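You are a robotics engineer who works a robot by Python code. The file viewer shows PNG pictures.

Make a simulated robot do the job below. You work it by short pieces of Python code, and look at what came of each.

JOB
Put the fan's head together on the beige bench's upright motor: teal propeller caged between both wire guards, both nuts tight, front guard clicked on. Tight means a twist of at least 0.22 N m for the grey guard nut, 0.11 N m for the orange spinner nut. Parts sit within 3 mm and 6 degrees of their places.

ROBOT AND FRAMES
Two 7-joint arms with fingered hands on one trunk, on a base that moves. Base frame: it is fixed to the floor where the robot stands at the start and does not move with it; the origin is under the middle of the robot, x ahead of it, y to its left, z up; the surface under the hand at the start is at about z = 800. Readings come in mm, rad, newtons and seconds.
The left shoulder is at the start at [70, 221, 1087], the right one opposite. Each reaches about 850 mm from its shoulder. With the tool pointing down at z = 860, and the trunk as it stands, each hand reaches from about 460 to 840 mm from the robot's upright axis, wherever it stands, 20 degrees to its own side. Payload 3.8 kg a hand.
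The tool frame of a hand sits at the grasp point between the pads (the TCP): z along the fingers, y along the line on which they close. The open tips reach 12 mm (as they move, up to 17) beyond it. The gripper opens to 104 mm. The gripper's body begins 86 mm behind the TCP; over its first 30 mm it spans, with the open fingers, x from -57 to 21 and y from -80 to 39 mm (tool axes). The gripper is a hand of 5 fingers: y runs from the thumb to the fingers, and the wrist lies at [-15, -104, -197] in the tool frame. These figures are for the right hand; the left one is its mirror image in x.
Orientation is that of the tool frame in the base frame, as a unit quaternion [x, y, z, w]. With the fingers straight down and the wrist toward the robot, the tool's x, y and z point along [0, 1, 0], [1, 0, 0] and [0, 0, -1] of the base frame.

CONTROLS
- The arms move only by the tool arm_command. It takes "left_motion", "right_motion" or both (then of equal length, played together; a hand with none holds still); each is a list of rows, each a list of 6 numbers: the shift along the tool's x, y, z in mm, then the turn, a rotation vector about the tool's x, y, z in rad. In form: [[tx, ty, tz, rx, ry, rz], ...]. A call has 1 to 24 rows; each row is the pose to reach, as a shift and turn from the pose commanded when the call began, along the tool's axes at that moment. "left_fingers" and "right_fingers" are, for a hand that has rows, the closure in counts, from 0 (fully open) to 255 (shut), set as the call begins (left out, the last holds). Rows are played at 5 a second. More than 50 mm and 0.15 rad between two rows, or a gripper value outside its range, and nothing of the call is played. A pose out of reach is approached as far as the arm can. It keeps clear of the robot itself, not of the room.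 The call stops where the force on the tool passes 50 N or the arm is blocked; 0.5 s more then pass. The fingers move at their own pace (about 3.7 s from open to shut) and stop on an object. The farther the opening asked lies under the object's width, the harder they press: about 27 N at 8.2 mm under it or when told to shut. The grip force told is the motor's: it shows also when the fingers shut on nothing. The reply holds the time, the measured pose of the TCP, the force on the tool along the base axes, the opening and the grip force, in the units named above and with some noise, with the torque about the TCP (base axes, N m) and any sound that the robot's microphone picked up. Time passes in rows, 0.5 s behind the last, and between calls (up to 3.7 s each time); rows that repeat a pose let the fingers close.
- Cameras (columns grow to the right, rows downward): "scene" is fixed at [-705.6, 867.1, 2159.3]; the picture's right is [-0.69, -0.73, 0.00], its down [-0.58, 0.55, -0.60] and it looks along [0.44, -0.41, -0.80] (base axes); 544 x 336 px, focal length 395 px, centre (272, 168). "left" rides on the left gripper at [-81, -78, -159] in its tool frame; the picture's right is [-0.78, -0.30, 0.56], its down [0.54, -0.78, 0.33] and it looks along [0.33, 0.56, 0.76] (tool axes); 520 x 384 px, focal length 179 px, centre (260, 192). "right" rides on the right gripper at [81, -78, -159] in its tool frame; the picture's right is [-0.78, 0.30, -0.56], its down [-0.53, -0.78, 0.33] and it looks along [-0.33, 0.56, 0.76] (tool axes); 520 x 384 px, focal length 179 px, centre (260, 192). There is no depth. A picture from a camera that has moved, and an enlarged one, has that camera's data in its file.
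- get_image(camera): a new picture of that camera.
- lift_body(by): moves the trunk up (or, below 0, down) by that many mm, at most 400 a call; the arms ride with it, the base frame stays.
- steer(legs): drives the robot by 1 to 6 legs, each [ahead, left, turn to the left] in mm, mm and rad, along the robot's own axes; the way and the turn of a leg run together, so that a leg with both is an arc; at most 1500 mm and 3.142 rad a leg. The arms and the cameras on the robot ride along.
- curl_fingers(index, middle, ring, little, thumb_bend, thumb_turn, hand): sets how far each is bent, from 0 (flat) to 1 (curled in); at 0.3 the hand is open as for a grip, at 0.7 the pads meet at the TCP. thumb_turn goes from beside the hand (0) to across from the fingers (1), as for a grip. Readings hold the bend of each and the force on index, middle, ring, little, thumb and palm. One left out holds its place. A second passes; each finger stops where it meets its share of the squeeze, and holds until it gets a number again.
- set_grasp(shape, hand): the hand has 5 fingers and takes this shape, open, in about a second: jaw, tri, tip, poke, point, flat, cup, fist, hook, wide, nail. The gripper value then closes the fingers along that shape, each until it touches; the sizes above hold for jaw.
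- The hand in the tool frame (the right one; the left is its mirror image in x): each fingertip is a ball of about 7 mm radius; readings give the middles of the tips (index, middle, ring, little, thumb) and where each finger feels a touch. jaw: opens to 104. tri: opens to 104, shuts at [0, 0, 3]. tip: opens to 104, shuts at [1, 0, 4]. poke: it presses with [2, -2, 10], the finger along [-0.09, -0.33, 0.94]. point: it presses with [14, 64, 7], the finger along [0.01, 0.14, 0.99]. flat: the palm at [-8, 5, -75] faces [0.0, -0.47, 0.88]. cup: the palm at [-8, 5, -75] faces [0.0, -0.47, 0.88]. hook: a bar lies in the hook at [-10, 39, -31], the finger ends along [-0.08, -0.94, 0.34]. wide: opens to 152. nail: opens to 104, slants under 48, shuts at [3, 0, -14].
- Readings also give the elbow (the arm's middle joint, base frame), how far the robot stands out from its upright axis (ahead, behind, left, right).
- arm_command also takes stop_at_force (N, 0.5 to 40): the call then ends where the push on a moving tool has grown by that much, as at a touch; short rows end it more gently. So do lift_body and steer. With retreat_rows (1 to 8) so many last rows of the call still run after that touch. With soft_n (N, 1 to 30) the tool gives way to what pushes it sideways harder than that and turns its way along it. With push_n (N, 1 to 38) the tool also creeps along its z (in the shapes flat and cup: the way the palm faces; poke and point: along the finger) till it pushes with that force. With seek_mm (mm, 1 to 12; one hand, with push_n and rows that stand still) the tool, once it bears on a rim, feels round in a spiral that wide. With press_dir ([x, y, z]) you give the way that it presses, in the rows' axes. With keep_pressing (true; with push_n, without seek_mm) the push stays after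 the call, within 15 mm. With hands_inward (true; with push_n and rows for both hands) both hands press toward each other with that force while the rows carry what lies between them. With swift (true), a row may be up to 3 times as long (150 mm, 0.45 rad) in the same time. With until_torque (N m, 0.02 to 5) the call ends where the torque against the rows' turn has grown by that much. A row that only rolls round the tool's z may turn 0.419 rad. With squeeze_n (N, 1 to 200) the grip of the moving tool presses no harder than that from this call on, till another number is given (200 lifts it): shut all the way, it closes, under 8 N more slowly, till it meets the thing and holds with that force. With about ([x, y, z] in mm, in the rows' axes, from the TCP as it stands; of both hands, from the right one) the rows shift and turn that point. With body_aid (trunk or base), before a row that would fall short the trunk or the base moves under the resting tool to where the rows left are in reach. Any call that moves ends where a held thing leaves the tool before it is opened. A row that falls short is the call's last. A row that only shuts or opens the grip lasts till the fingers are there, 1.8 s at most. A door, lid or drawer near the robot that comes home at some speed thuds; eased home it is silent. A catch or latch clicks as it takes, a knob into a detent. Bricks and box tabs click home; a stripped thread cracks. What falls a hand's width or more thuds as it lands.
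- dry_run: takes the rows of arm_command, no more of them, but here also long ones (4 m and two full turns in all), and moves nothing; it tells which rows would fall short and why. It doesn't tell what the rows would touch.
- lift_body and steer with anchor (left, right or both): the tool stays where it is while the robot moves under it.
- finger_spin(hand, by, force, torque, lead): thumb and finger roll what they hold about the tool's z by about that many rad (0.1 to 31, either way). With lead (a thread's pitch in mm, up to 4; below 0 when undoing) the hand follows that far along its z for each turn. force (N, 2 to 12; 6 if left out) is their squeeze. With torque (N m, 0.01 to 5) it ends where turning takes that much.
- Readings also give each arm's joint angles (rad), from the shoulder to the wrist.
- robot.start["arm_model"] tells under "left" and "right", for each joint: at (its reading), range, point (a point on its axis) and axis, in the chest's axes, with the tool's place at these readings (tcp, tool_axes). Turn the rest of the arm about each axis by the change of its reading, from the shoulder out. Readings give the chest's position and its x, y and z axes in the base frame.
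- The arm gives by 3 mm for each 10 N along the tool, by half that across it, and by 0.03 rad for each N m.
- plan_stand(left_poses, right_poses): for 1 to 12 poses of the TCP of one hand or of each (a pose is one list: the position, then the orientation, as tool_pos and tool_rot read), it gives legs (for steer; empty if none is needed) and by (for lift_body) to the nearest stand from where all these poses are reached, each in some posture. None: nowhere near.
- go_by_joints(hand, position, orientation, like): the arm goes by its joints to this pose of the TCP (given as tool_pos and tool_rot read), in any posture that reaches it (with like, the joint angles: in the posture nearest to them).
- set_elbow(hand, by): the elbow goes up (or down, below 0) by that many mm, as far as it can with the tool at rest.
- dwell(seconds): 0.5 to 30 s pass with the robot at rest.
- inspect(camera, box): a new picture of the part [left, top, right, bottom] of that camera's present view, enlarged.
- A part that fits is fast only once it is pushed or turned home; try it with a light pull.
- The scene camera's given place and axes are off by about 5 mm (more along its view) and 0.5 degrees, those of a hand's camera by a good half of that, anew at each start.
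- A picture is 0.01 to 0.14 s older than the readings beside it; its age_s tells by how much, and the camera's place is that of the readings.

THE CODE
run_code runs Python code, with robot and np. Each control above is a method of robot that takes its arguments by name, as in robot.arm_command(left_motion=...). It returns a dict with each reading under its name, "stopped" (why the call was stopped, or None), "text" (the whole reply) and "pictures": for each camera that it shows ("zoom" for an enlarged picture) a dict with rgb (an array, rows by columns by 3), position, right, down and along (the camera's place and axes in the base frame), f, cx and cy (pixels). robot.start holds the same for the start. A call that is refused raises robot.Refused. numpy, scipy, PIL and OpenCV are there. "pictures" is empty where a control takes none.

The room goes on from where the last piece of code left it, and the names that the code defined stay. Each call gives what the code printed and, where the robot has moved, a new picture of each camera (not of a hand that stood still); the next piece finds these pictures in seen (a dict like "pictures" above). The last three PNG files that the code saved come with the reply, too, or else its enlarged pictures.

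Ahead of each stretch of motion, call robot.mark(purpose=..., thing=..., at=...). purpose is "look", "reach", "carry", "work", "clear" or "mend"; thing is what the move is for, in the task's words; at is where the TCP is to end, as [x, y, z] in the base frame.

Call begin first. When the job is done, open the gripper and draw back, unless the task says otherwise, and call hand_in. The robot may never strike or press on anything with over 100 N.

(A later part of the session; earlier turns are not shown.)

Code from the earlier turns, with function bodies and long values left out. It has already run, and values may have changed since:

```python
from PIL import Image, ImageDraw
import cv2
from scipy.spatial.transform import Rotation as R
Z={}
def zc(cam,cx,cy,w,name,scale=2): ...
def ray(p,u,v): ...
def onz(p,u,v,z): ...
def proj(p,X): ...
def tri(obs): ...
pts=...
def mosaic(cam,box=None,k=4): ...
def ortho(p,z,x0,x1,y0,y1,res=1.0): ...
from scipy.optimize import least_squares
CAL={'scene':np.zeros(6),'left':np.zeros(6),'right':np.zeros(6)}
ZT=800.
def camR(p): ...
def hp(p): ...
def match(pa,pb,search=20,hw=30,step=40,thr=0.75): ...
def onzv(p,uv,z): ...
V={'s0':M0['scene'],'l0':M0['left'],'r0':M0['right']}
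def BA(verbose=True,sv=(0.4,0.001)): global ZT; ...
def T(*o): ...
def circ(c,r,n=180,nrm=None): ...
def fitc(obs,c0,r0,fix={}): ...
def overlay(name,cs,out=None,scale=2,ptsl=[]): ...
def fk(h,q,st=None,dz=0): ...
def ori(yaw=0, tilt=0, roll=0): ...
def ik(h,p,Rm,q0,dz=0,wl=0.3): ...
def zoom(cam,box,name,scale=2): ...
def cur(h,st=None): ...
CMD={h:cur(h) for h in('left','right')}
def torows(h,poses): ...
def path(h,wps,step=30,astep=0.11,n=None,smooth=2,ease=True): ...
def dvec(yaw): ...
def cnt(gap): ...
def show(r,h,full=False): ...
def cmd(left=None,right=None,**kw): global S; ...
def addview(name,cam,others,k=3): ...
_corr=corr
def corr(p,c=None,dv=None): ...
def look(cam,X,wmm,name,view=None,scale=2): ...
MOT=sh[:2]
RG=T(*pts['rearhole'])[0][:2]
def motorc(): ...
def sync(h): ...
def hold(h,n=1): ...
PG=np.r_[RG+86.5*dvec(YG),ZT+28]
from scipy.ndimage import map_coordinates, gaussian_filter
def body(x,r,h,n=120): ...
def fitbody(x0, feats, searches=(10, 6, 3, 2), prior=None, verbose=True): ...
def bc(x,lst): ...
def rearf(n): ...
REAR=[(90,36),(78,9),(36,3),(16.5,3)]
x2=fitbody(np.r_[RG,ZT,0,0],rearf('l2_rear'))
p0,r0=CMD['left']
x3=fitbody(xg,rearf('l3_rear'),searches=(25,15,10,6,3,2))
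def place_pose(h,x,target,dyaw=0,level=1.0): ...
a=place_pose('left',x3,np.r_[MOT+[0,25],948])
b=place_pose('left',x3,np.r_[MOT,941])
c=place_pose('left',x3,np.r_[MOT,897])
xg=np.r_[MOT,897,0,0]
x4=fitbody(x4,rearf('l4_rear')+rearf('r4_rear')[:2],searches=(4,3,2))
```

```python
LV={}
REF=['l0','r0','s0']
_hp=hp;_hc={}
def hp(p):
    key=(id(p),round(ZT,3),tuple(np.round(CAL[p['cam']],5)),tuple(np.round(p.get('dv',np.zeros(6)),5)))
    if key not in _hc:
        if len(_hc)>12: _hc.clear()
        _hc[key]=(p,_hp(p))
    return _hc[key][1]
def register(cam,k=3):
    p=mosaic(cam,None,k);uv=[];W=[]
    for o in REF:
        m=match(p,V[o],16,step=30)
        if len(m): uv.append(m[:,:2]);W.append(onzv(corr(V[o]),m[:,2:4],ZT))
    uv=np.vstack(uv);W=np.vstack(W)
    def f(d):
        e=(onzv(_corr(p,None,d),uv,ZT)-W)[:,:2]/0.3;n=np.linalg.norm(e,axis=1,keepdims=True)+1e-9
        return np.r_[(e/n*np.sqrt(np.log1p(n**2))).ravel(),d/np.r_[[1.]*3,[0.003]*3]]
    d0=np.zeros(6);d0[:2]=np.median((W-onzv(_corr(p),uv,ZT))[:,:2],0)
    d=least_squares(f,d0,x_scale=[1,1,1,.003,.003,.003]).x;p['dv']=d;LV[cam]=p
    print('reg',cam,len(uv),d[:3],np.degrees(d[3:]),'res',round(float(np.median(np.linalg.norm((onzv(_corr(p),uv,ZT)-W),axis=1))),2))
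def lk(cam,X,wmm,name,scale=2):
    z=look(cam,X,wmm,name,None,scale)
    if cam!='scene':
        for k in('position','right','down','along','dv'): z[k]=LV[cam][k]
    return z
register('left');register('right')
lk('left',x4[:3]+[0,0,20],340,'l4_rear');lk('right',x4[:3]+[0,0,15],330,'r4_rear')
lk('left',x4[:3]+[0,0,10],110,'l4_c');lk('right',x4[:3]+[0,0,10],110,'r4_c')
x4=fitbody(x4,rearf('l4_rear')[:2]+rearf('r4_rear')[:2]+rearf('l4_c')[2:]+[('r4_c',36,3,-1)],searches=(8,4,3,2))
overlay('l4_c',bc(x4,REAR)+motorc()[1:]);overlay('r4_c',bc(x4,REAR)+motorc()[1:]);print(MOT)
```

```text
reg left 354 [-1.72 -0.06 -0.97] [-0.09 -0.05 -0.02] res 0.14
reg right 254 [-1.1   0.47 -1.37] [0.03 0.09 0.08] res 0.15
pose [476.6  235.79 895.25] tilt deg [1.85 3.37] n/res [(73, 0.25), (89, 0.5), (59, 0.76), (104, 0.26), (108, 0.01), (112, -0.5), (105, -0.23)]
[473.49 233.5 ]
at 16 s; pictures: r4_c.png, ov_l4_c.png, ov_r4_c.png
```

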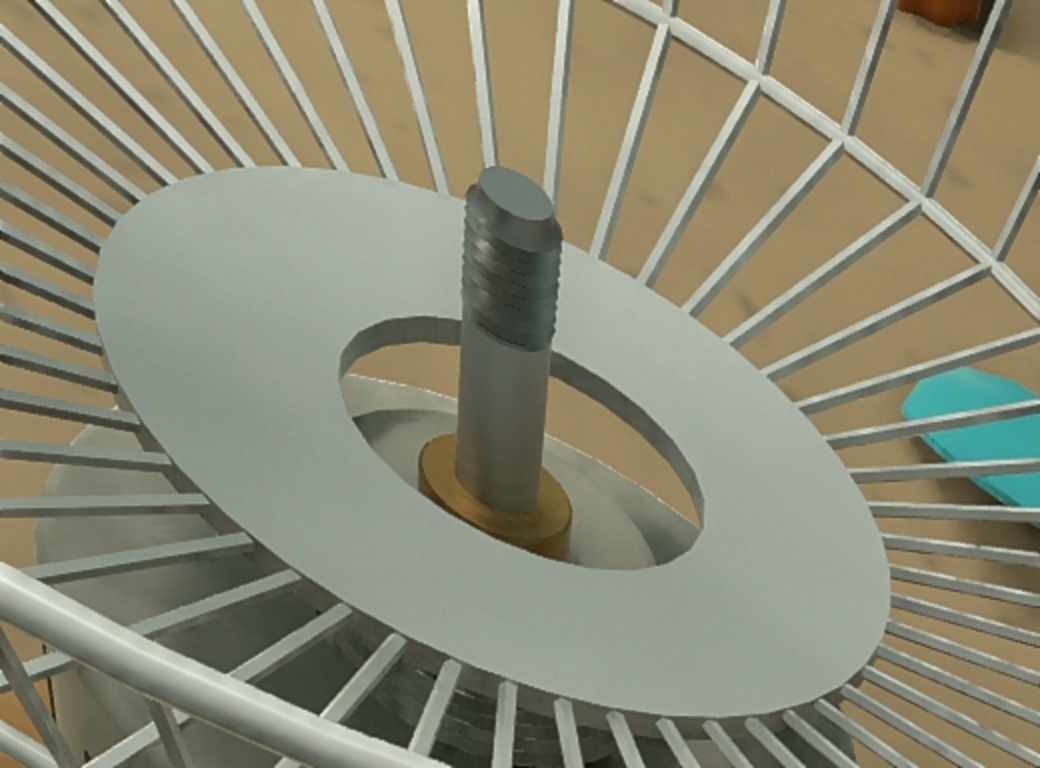

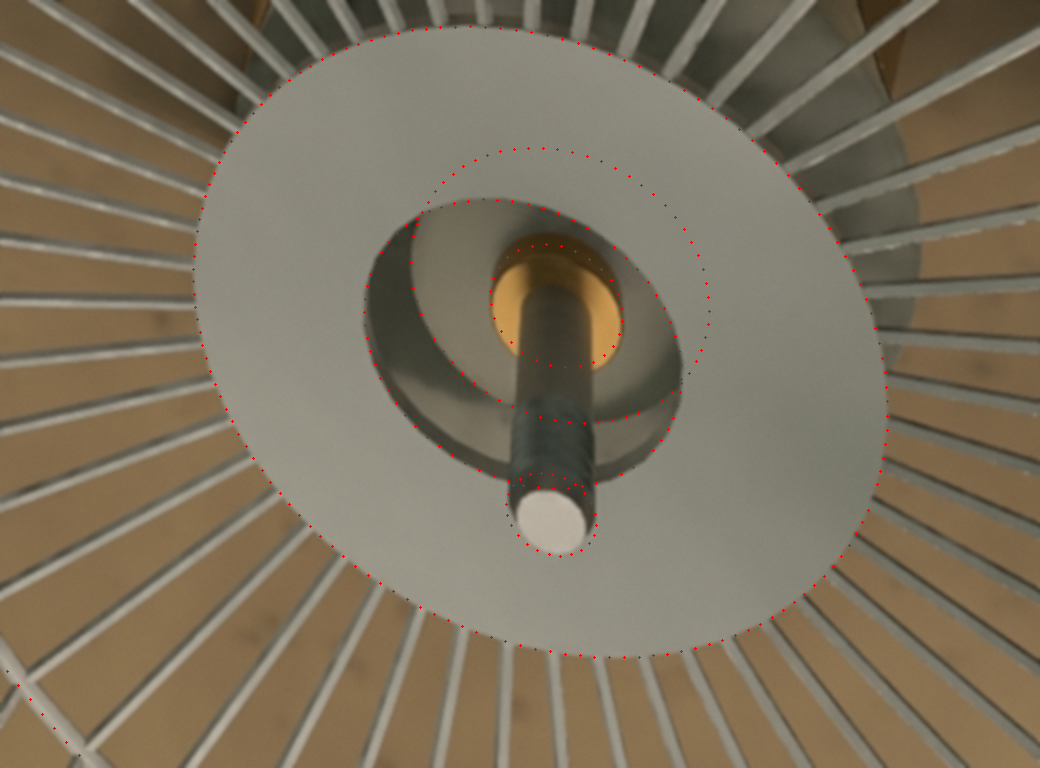

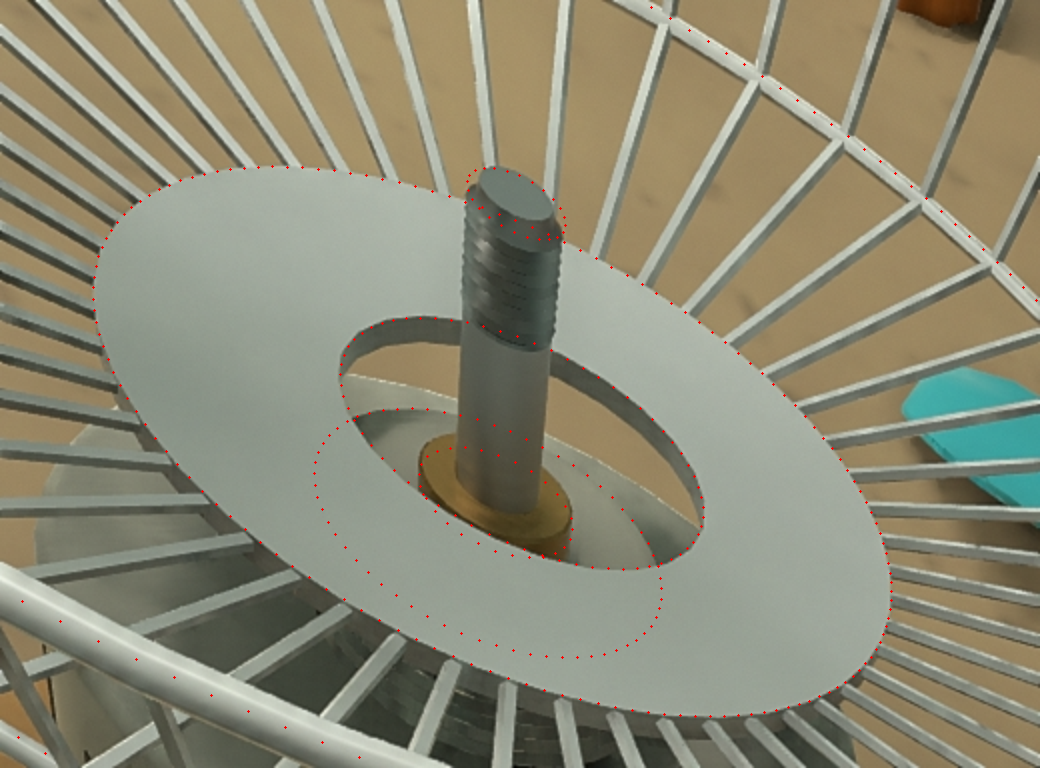

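```python
def meas_rear(xg,tag,s0=(15,10,6,3,2)):
    register('left');register('right')
    lk('left',xg[:3]+[0,0,20],340,'lr');lk('right',xg[:3]+[0,0,15],330,'rr')
    lk('left',xg[:3]+[0,0,10],110,'lc');lk('right',xg[:3]+[0,0,10],110,'rc')
    x=fitbody(xg,rearf('lr'),searches=s0,verbose=False)
    x=fitbody(x,rearf('lr')[:2]+rearf('rr')[:2]+rearf('lc')[2:3]+[('rc',36,3,-1)],searches=(8,4,3,2))
    overlay('lc',bc(x,REAR)+motorc()[1:],tag+'_l');overlay('rc',bc(x,REAR)+motorc()[1:],tag+'_r');print('off',x[:2]-MOT)
    return x
sync('left')
c=place_pose('left',x4,np.r_[MOT,890.5])
cmd(left=path('left',[c],n=4))
x5=meas_rear(np.r_[MOT,890.5,0,0],'m5')
```

```text
left t 17.0 stopped None pos [542.6 175.1 918.7] err [-0.48 -2.06  0.86] [-0.01  0.29 -0.  ]
  F [-0.3, 0.0, -0.5] T [-0.06, -0.06, -0.02] gap 0.0 grip 22.4 ff [10.9, 9.8, 0.0, 0.0, 20.4, 0.1]
  tips [[-11.5, 1.3, 2.5], [8.5, 3.4, 3.3], [25.5, -4.0, -67.0], [37.6, -6.6, -70.5], [-1.4, -8.5, 2.7]] q [-0.82, 2.527, 0.974, 1.525, 1.983, -1.239, 0.037] elbow [297.6, 369.4, 1204.7] chest [31.9, -1.1, 1094.8]
  * left_touch : [[-10.8, -2.9, 3.7], [7.3, -2.3, 4.7], None, None, [-2.3, -3.6, 1.8]]
  * left joints allow a turn about the tool's z of : [0.698, -0.873]
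reg left 326 [-0.32  0.07 -0.9 ] [-0.08 -0.22 -0.05] res 0.14
reg right 224 [-1.31  0.5  -1.38] [0.03 0.08 0.08] res 0.14
pose [471.32 231.12 892.25] tilt deg [ 0.75 -0.09] n/res [(71, 0.25), (93, 0.5), (63, 0.53), (99, 0.01), (111, 0.0), (103, -0.22)]
off [-2.17 -2.38]
at 17 s; pictures: scene, left, rc.png, m5_l.png, m5_r.png
```

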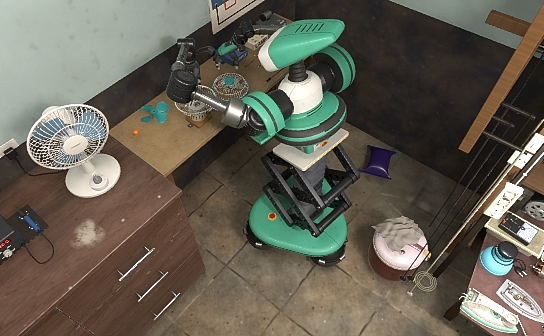

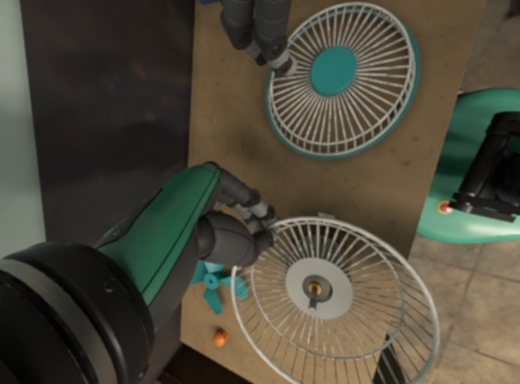

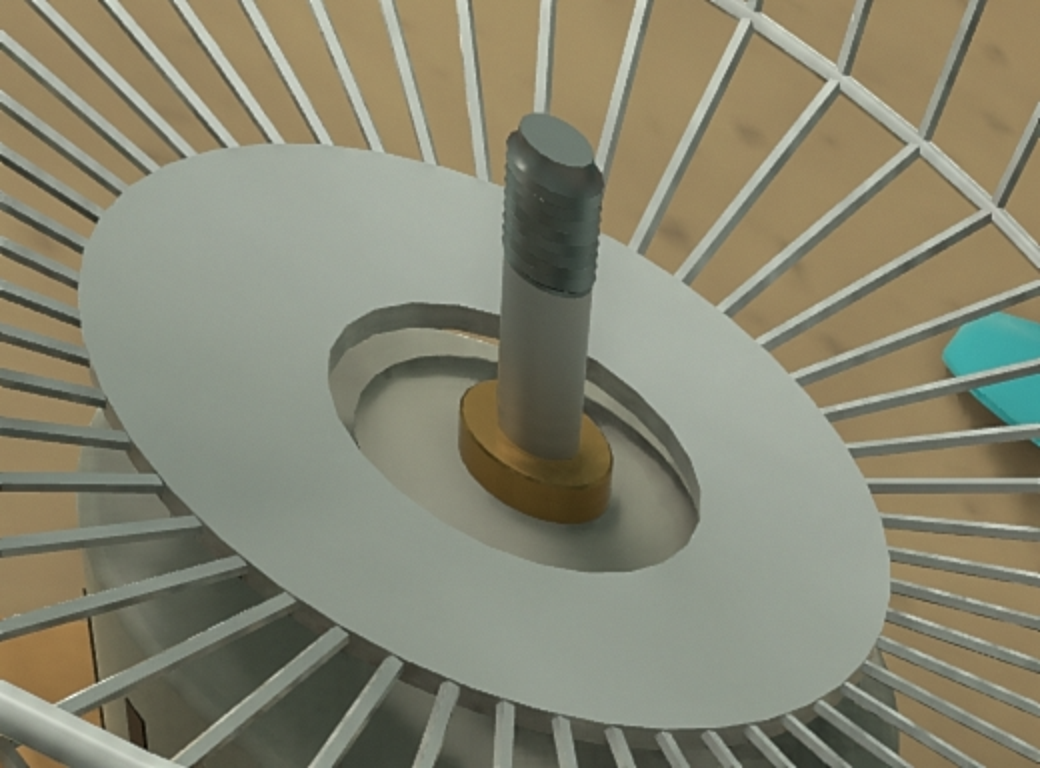

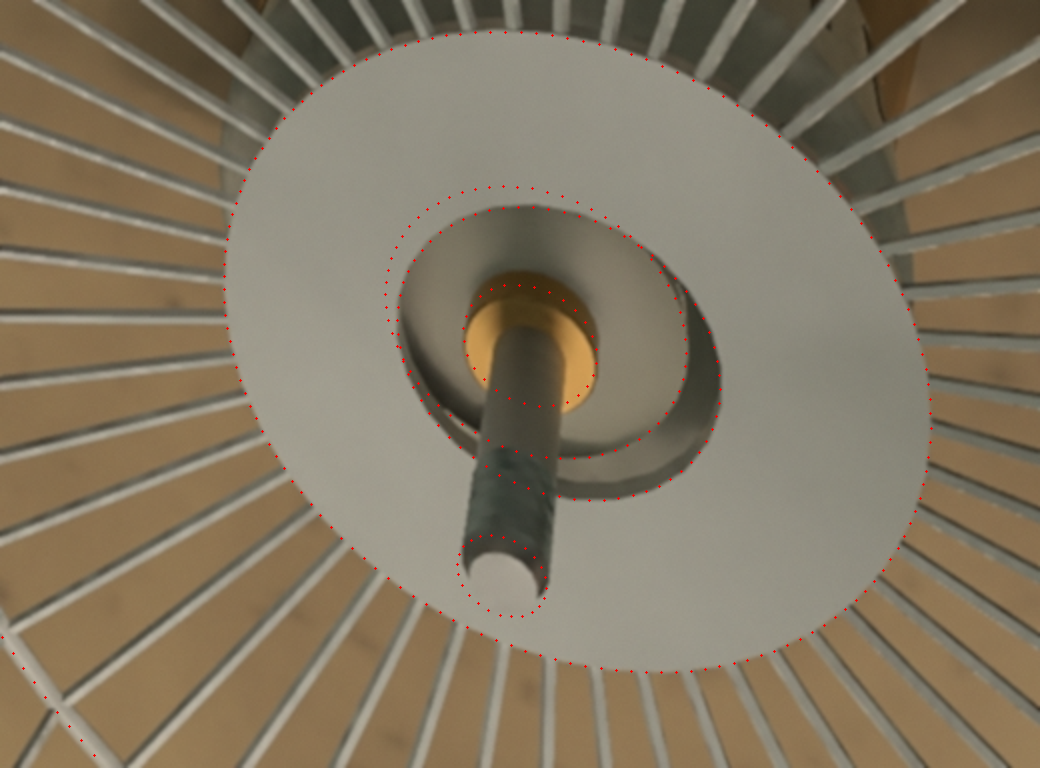

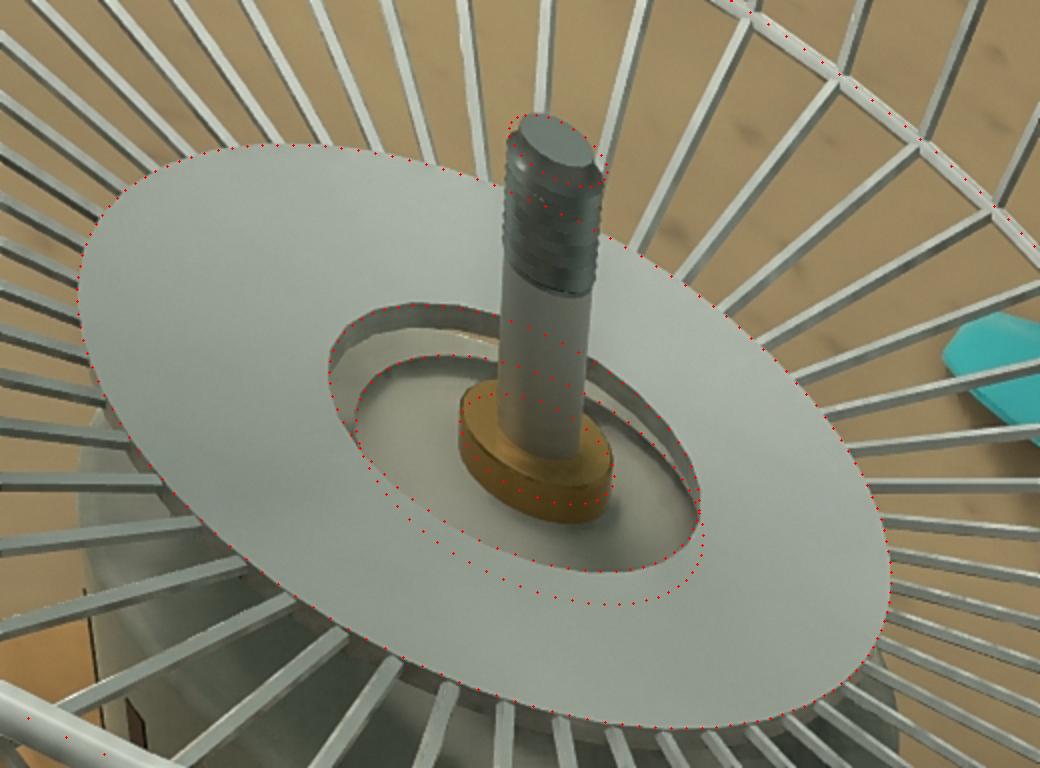

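```python
def nudge(h,d,n=3,**kw):
    sync(h);p,r=CMD[h]
    return cmd(**{h:path(h,[(p+np.array(d,float),r)],n=n)},**kw)
nudge('left',[2.0,2.2,-2.5],3)
x6=meas_rear(np.r_[MOT,889.7,0,0],'m6')
```

```text
left t 18.0 stopped None pos [544.5 178.5 916.2] err [-0.1  1.2  0. ] [ 0.06  0.06 -0.16]
  F [0.1, 0.8, -1.1] T [-0.02, -0.04, 0.02] gap 0.0 grip 22.4 ff [11.0, 9.9, 0.0, 0.1, 20.3, 0.1]
  tips [[-11.5, 1.3, 2.5], [8.5, 3.4, 3.3], [25.5, -4.0, -67.0], [37.6, -6.6, -70.5], [-1.4, -8.5, 2.7]] q [-0.826, 2.525, 0.972, 1.52, 1.981, -1.236, 0.03] elbow [297.3, 372.8, 1200.5] chest [31.9, -1.0, 1094.8]
  * left_touch : [[-10.3, -2.6, 4.4], [6.5, -0.8, 4.5], None, None, [-2.3, -3.5, 1.8]]
  * left joints allow a turn about the tool's z of : [0.698, -0.873]
reg left 277 [-0.25 -0.36  1.14] [-0.07 -0.04 -0.02] res 0.13
reg right 240 [-1.27  0.5  -1.3 ] [0.04 0.07 0.08] res 0.14
pose [472.96 233.55 889.8 ] tilt deg [0.98 0.22] n/res [(72, 0.25), (95, 0.5), (63, 0.5), (99, 0.25), (112, -0.0), (103, -0.01)]
off [-0.53  0.05]
at 18 s; pictures: scene, rc.png, m6_l.png, m6_r.png
```

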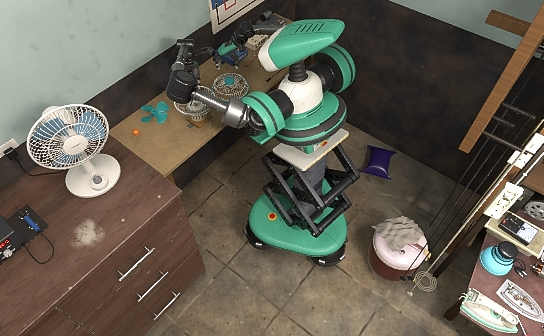

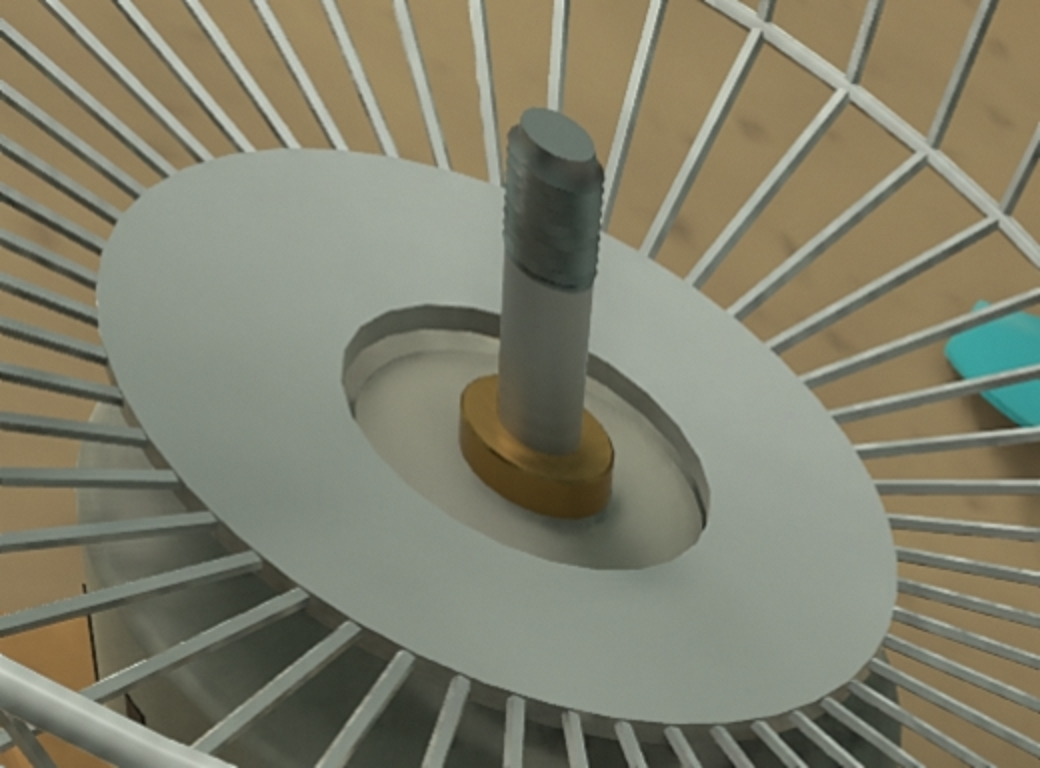

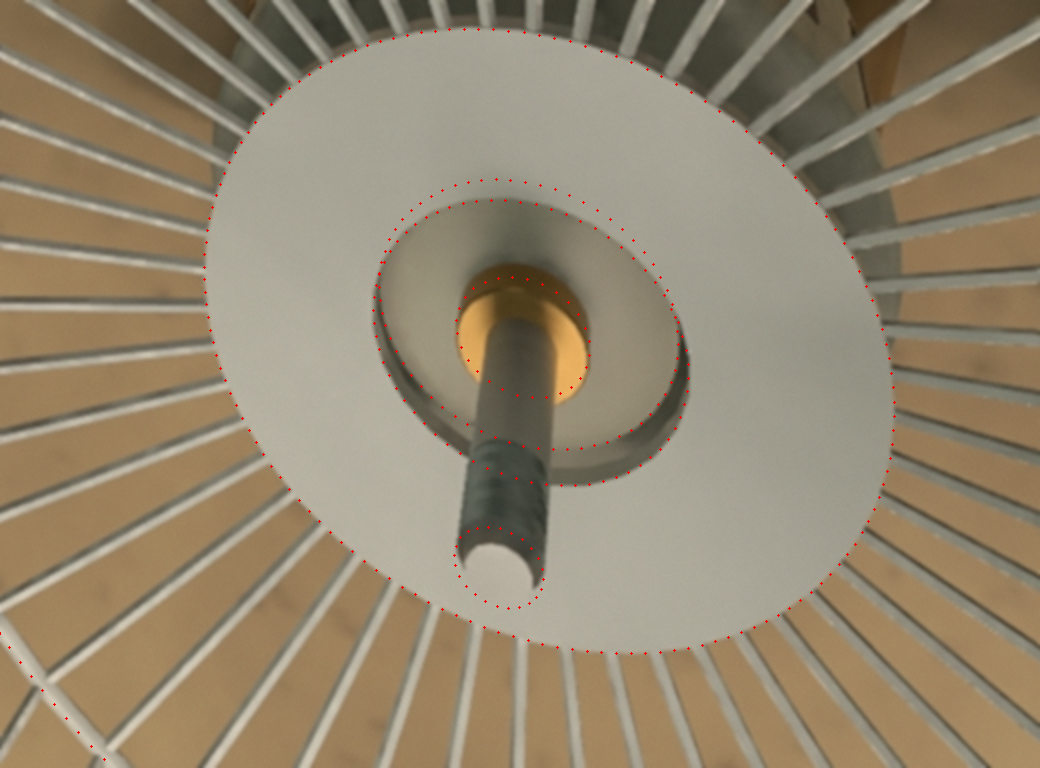

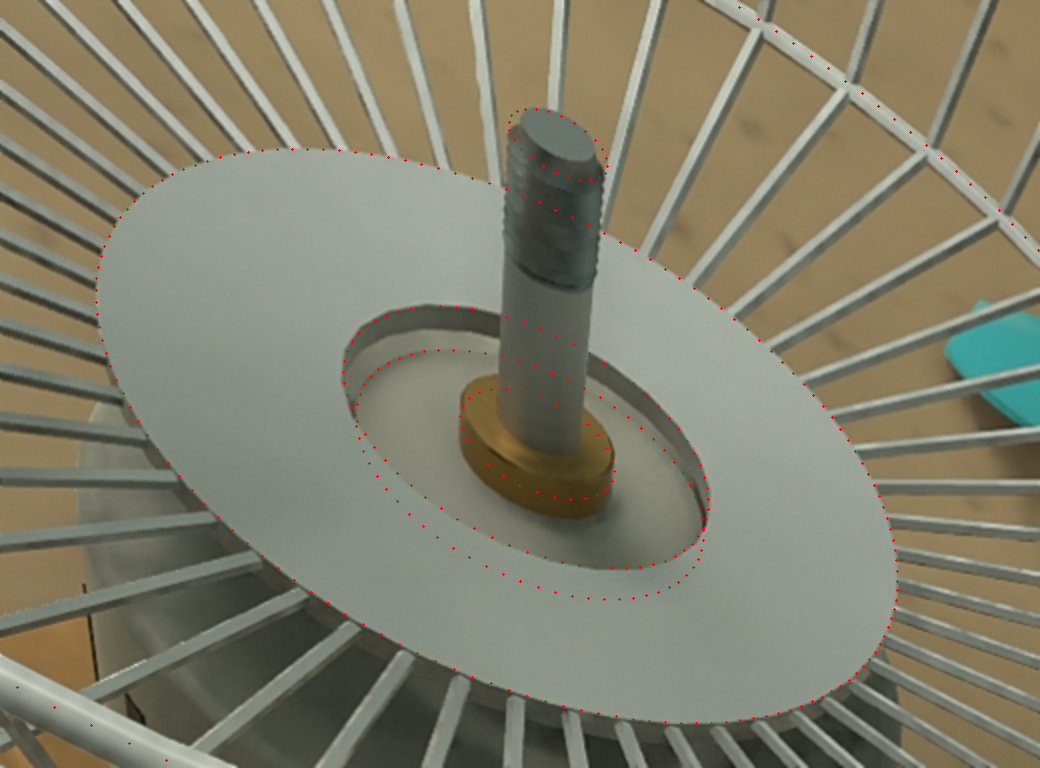

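```python
sync('left');p,r=CMD['left']
cmd(left=[(p+[0.4,0,-d],r) for d in(1,2.5,4,6,8)],stop_at_force=4)
x7=meas_rear(np.r_[MOT,883,0,0],'m7')
```

```text
left t 19.4 stopped None pos [543.9 180.  908.6] err [-1.   1.5  0.4] [-0.11  0.04  0.19]
  F [-0.3, 0.6, -1.8] T [-0.01, -0.09, 0.01] gap 0.0 grip 22.2 ff [10.5, 10.9, 0.0, 0.0, 19.8, 0.1]
  tips [[-11.5, 1.3, 2.5], [6.6, 3.1, 3.2], [25.5, -4.0, -67.0], [37.6, -6.6, -70.5], [-1.4, -8.5, 2.7]] q [-0.838, 2.529, 0.965, 1.52, 1.976, -1.22, 0.033] elbow [299.3, 369.4, 1196.7] chest [31.9, -1.0, 1094.8]
  * left_touch : [[-11.3, -3.8, 3.2], [5.7, -1.1, 5.5], None, None, [-1.9, -4.4, 0.6]]
  * left joints allow a turn about the tool's z of : [0.698, -0.873]
reg left 345 [ 0.37 -1.04 -0.46] [-0.11 -0.11 -0.06] res 0.14
reg right 274 [-1.18  0.47 -1.3 ] [0.04 0.09 0.08] res 0.14
pose [474.   233.87 882.1 ] tilt deg [3.91 3.36] n/res [(70, 0.0), (89, 0.28), (60, -0.02), (101, 0.28), (101, 0.0), (107, -0.02)]
off [0.51 0.37]
at 19 s; pictures: scene, left, rc.png, m7_l.png, m7_r.png
```

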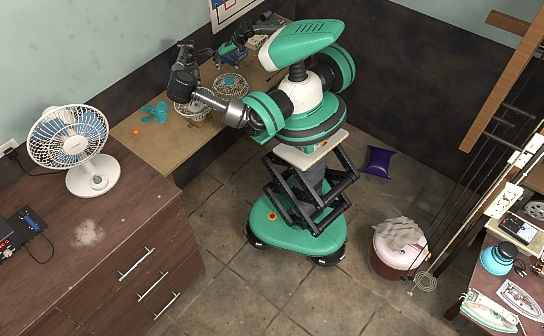

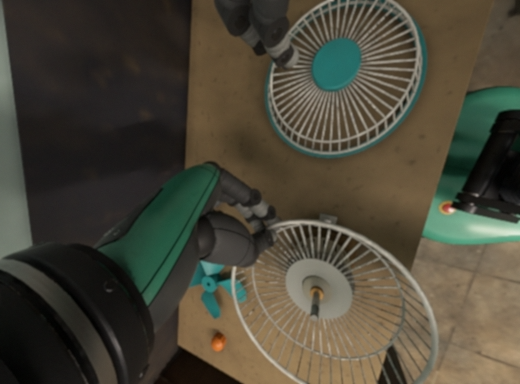

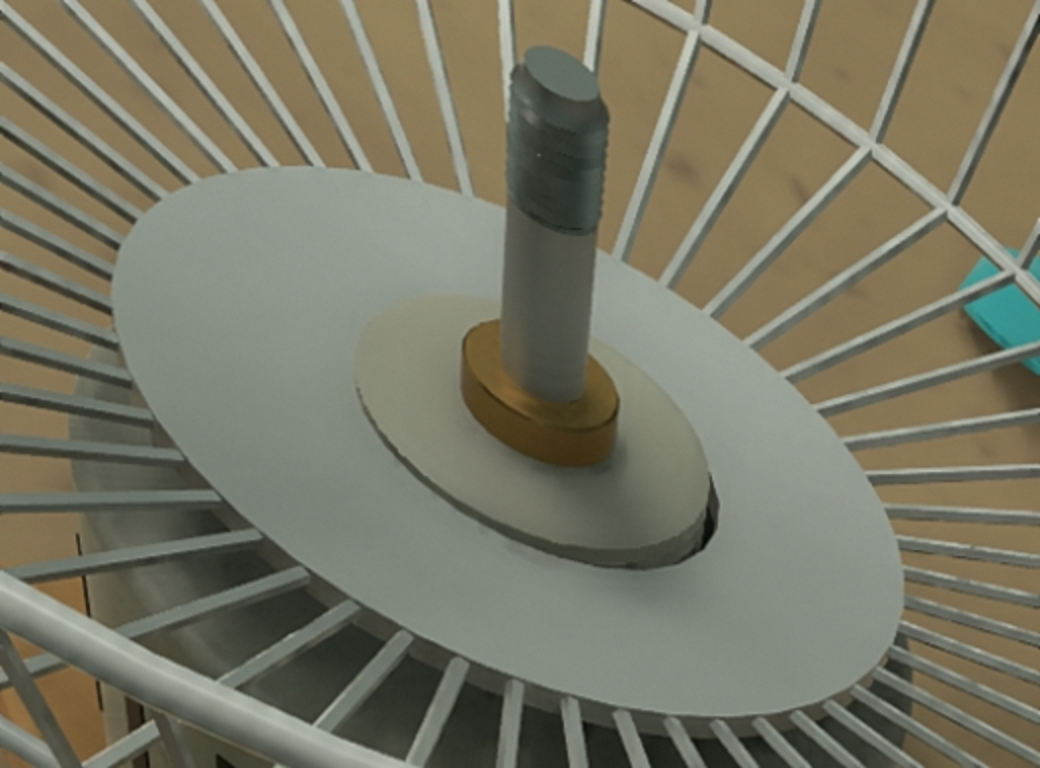

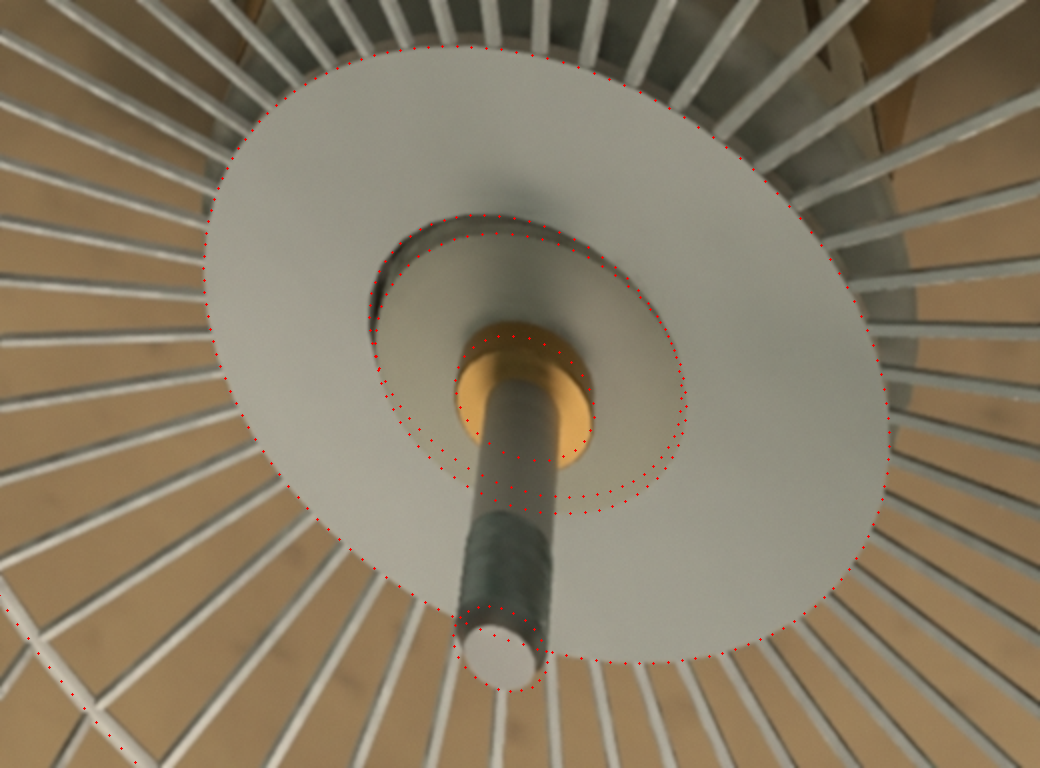

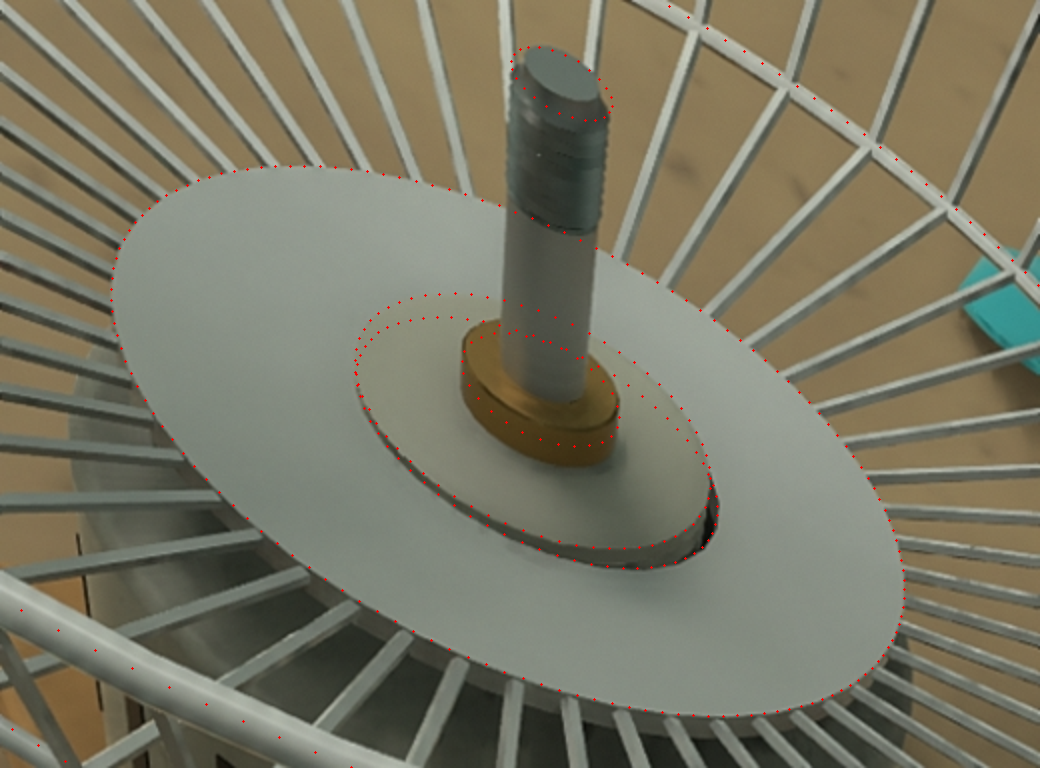

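```python
sync('left')
c=place_pose('left',x7,np.r_[MOT,ZT+70],level=0.5)
cmd(left=path('left',[c],n=6),stop_at_force=4)
x8=meas_rear(np.r_[MOT,ZT+70.5,0,0],'m8')
NUT=T(*pts['nut'])[0][:2]+[0.5,-0.1]
sync('left');p,r=CMD['left']
for yaw in(-60,-40,-20,0):
    ps=[(p-r[:,2]*50,r),(np.r_[NUT,900],ori(yaw)),(np.r_[NUT,813],ori(yaw)),(np.r_[NUT,950],ori(yaw)),(np.r_[MOT,950],ori(yaw)),(np.r_[MOT,885],ori(yaw))]
    print(yaw,robot.dry_run(left_motion=torows('left',ps))['text'].split('\n')[0])
```

```text
left t 21.1 stopped None pos [542.9 178.3 898.9] err [ 0.43 -0.54  0.38] [-0.35 -0.06  0.04]
  F [-0.4, 0.3, 0.3] T [-0.07, -0.02, 0.0] gap 0.0 grip 22.1 ff [11.1, 8.5, 0.0, 0.0, 20.1, 0.0]
  tips [[-10.7, -0.4, 2.6], [9.1, 1.7, 3.2], [25.5, -4.0, -67.0], [37.6, -6.6, -70.5], [-0.3, -8.7, 2.0]] q [-0.829, 2.532, 0.942, 1.566, 1.923, -1.18, 0.082] elbow [295.5, 369.5, 1201.1] chest [31.8, -1.1, 1094.8]
  * left_touch : [[-10.7, -3.9, 2.5], [9.0, -1.9, 3.1], None, None, [-0.5, -3.7, 2.6]]
  * left joints allow a turn about the tool's z of : [0.698, -0.873]
reg left 289 [0.35 0.2  0.62] [ 0.04 -0.06  0.  ] res 0.13
reg right 232 [-1.35  0.55 -1.32] [0.03 0.07 0.08] res 0.13
pose [474.02 234.22 871.34] tilt deg [-0.09  0.1 ] n/res [(69, 0.23), (96, 0.37), (69, 0.49), (96, 0.24), (108, -0.01), (104, -0.02)]
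off [0.53 0.72]
-60 left hand would fall short: row 3 (row 3: joint 1, 2 at its end (1 is at the shoulder); short by 44.0 mm and 0.0 rad; another posture of the arm reaches the last pose; with body_aid the robot looks for a place from which the rows are in reach)
-40 every row is in reach
-20 every row is in reach
0 every row is in reach
at 21 s; pictures: scene, left, rc.png, m8_l.png, m8_r.png
```

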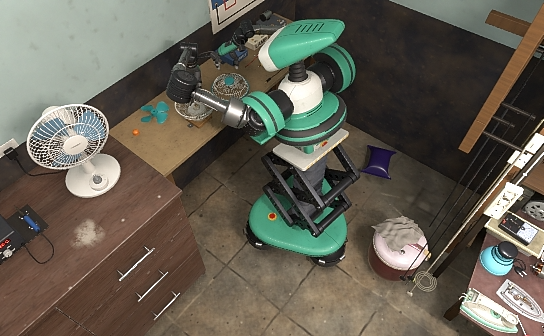

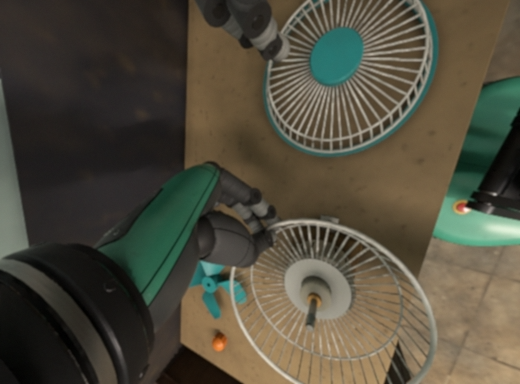

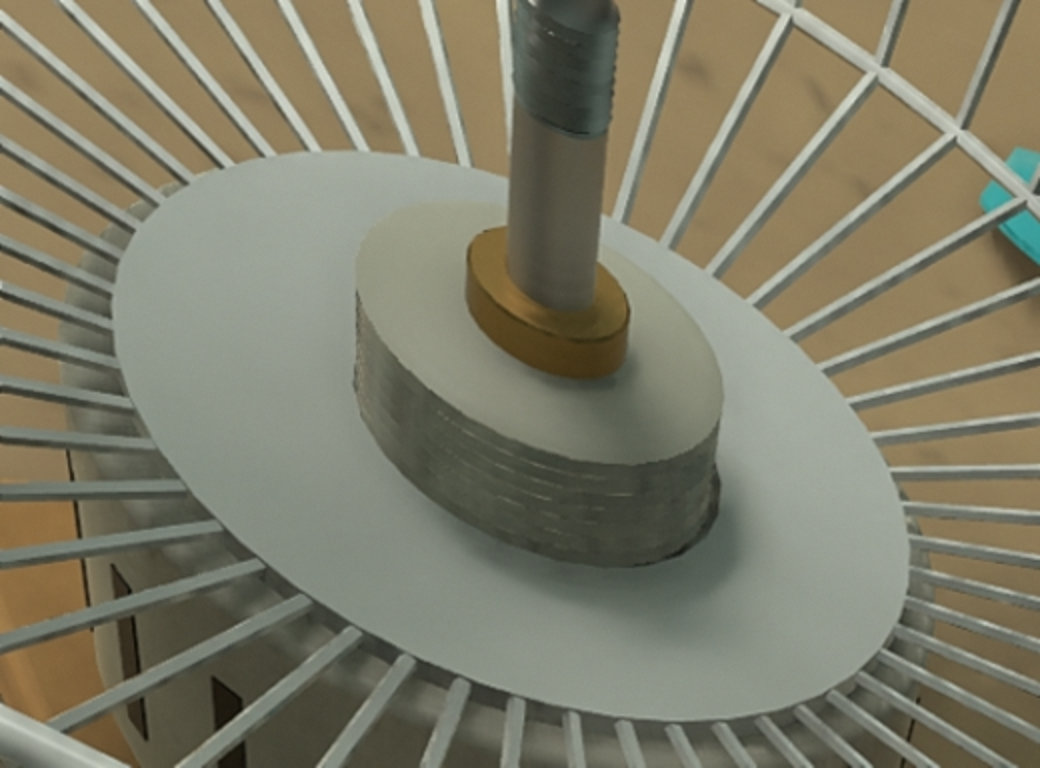

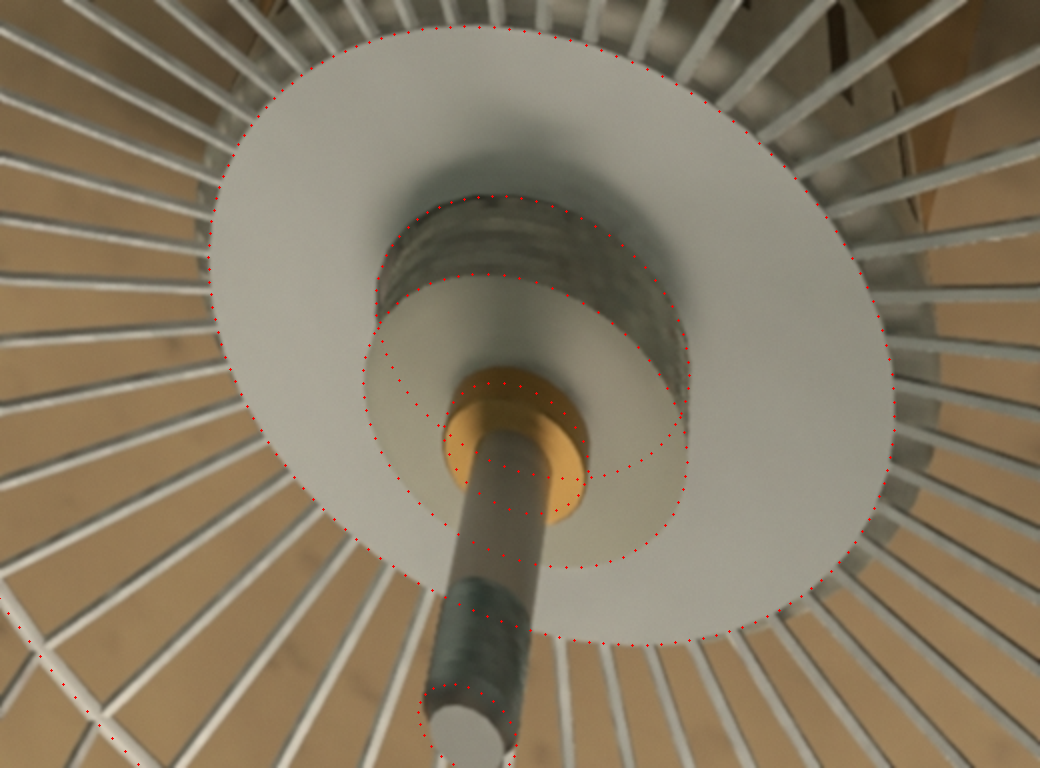

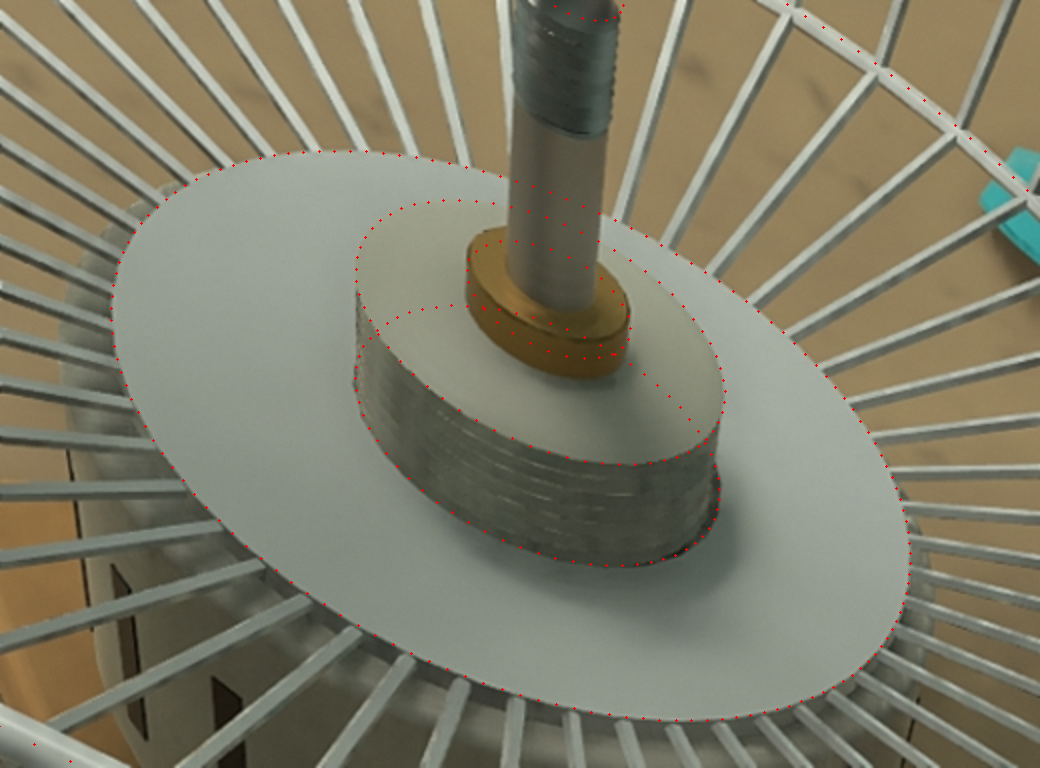

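```python
nw=np.array([0.992,0.127,0]);tw=np.array([-0.127,0.992,0])
def wallimg(p,d):
    s=np.arange(500,-300,-1.0);z=np.arange(1250,805,-1.0)
    Sg,Zg=np.meshgrid(s,z);X=nw*d+Sg[...,None]*tw+Zg[...,None]*np.array([0,0,1.])
    uv=proj(corr(p),X)-0.5
    return cv2.remap(p['rgb'],uv[...,0].astype(np.float32),uv[...,1].astype(np.float32),cv2.INTER_LINEAR)
print('nut along normal',NUT@nw[:2],'bench edge',np.array([751,206])@nw[:2])
for d in(770,780,790,800,820):
    o=[]
    for n in('l0','r0','r1','s0'):
        w=wallimg(V[n],d).astype(float).mean(2)
        g=-np.diff(gaussian_filter(w[:,430:470],1.5),axis=0)
        o.append(1250-np.median(g.argmax(0)))
    print(d,o)
Image.fromarray(np.vstack([np.hstack([wallimg(V[n],780) for n in ns]) for ns in(('l0','r0'),('r1','s0'))])).save('wall.png')
```

```text
nut along normal 703.1889160735495 bench edge 771.154
770 [np.float64(1007.0), np.float64(1009.0), np.float64(1004.0), np.float64(1009.0)]
780 [np.float64(1001.0), np.float64(1001.0), np.float64(1001.0), np.float64(1001.0)]
790 [np.float64(995.0), np.float64(992.0), np.float64(999.0), np.float64(992.0)]
800 [np.float64(988.0), np.float64(984.0), np.float64(996.0), np.float64(984.0)]
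820 [np.float64(975.0), np.float64(967.0), np.float64(990.0), np.float64(967.0)]
at 21 s; pictures: wall.png
```

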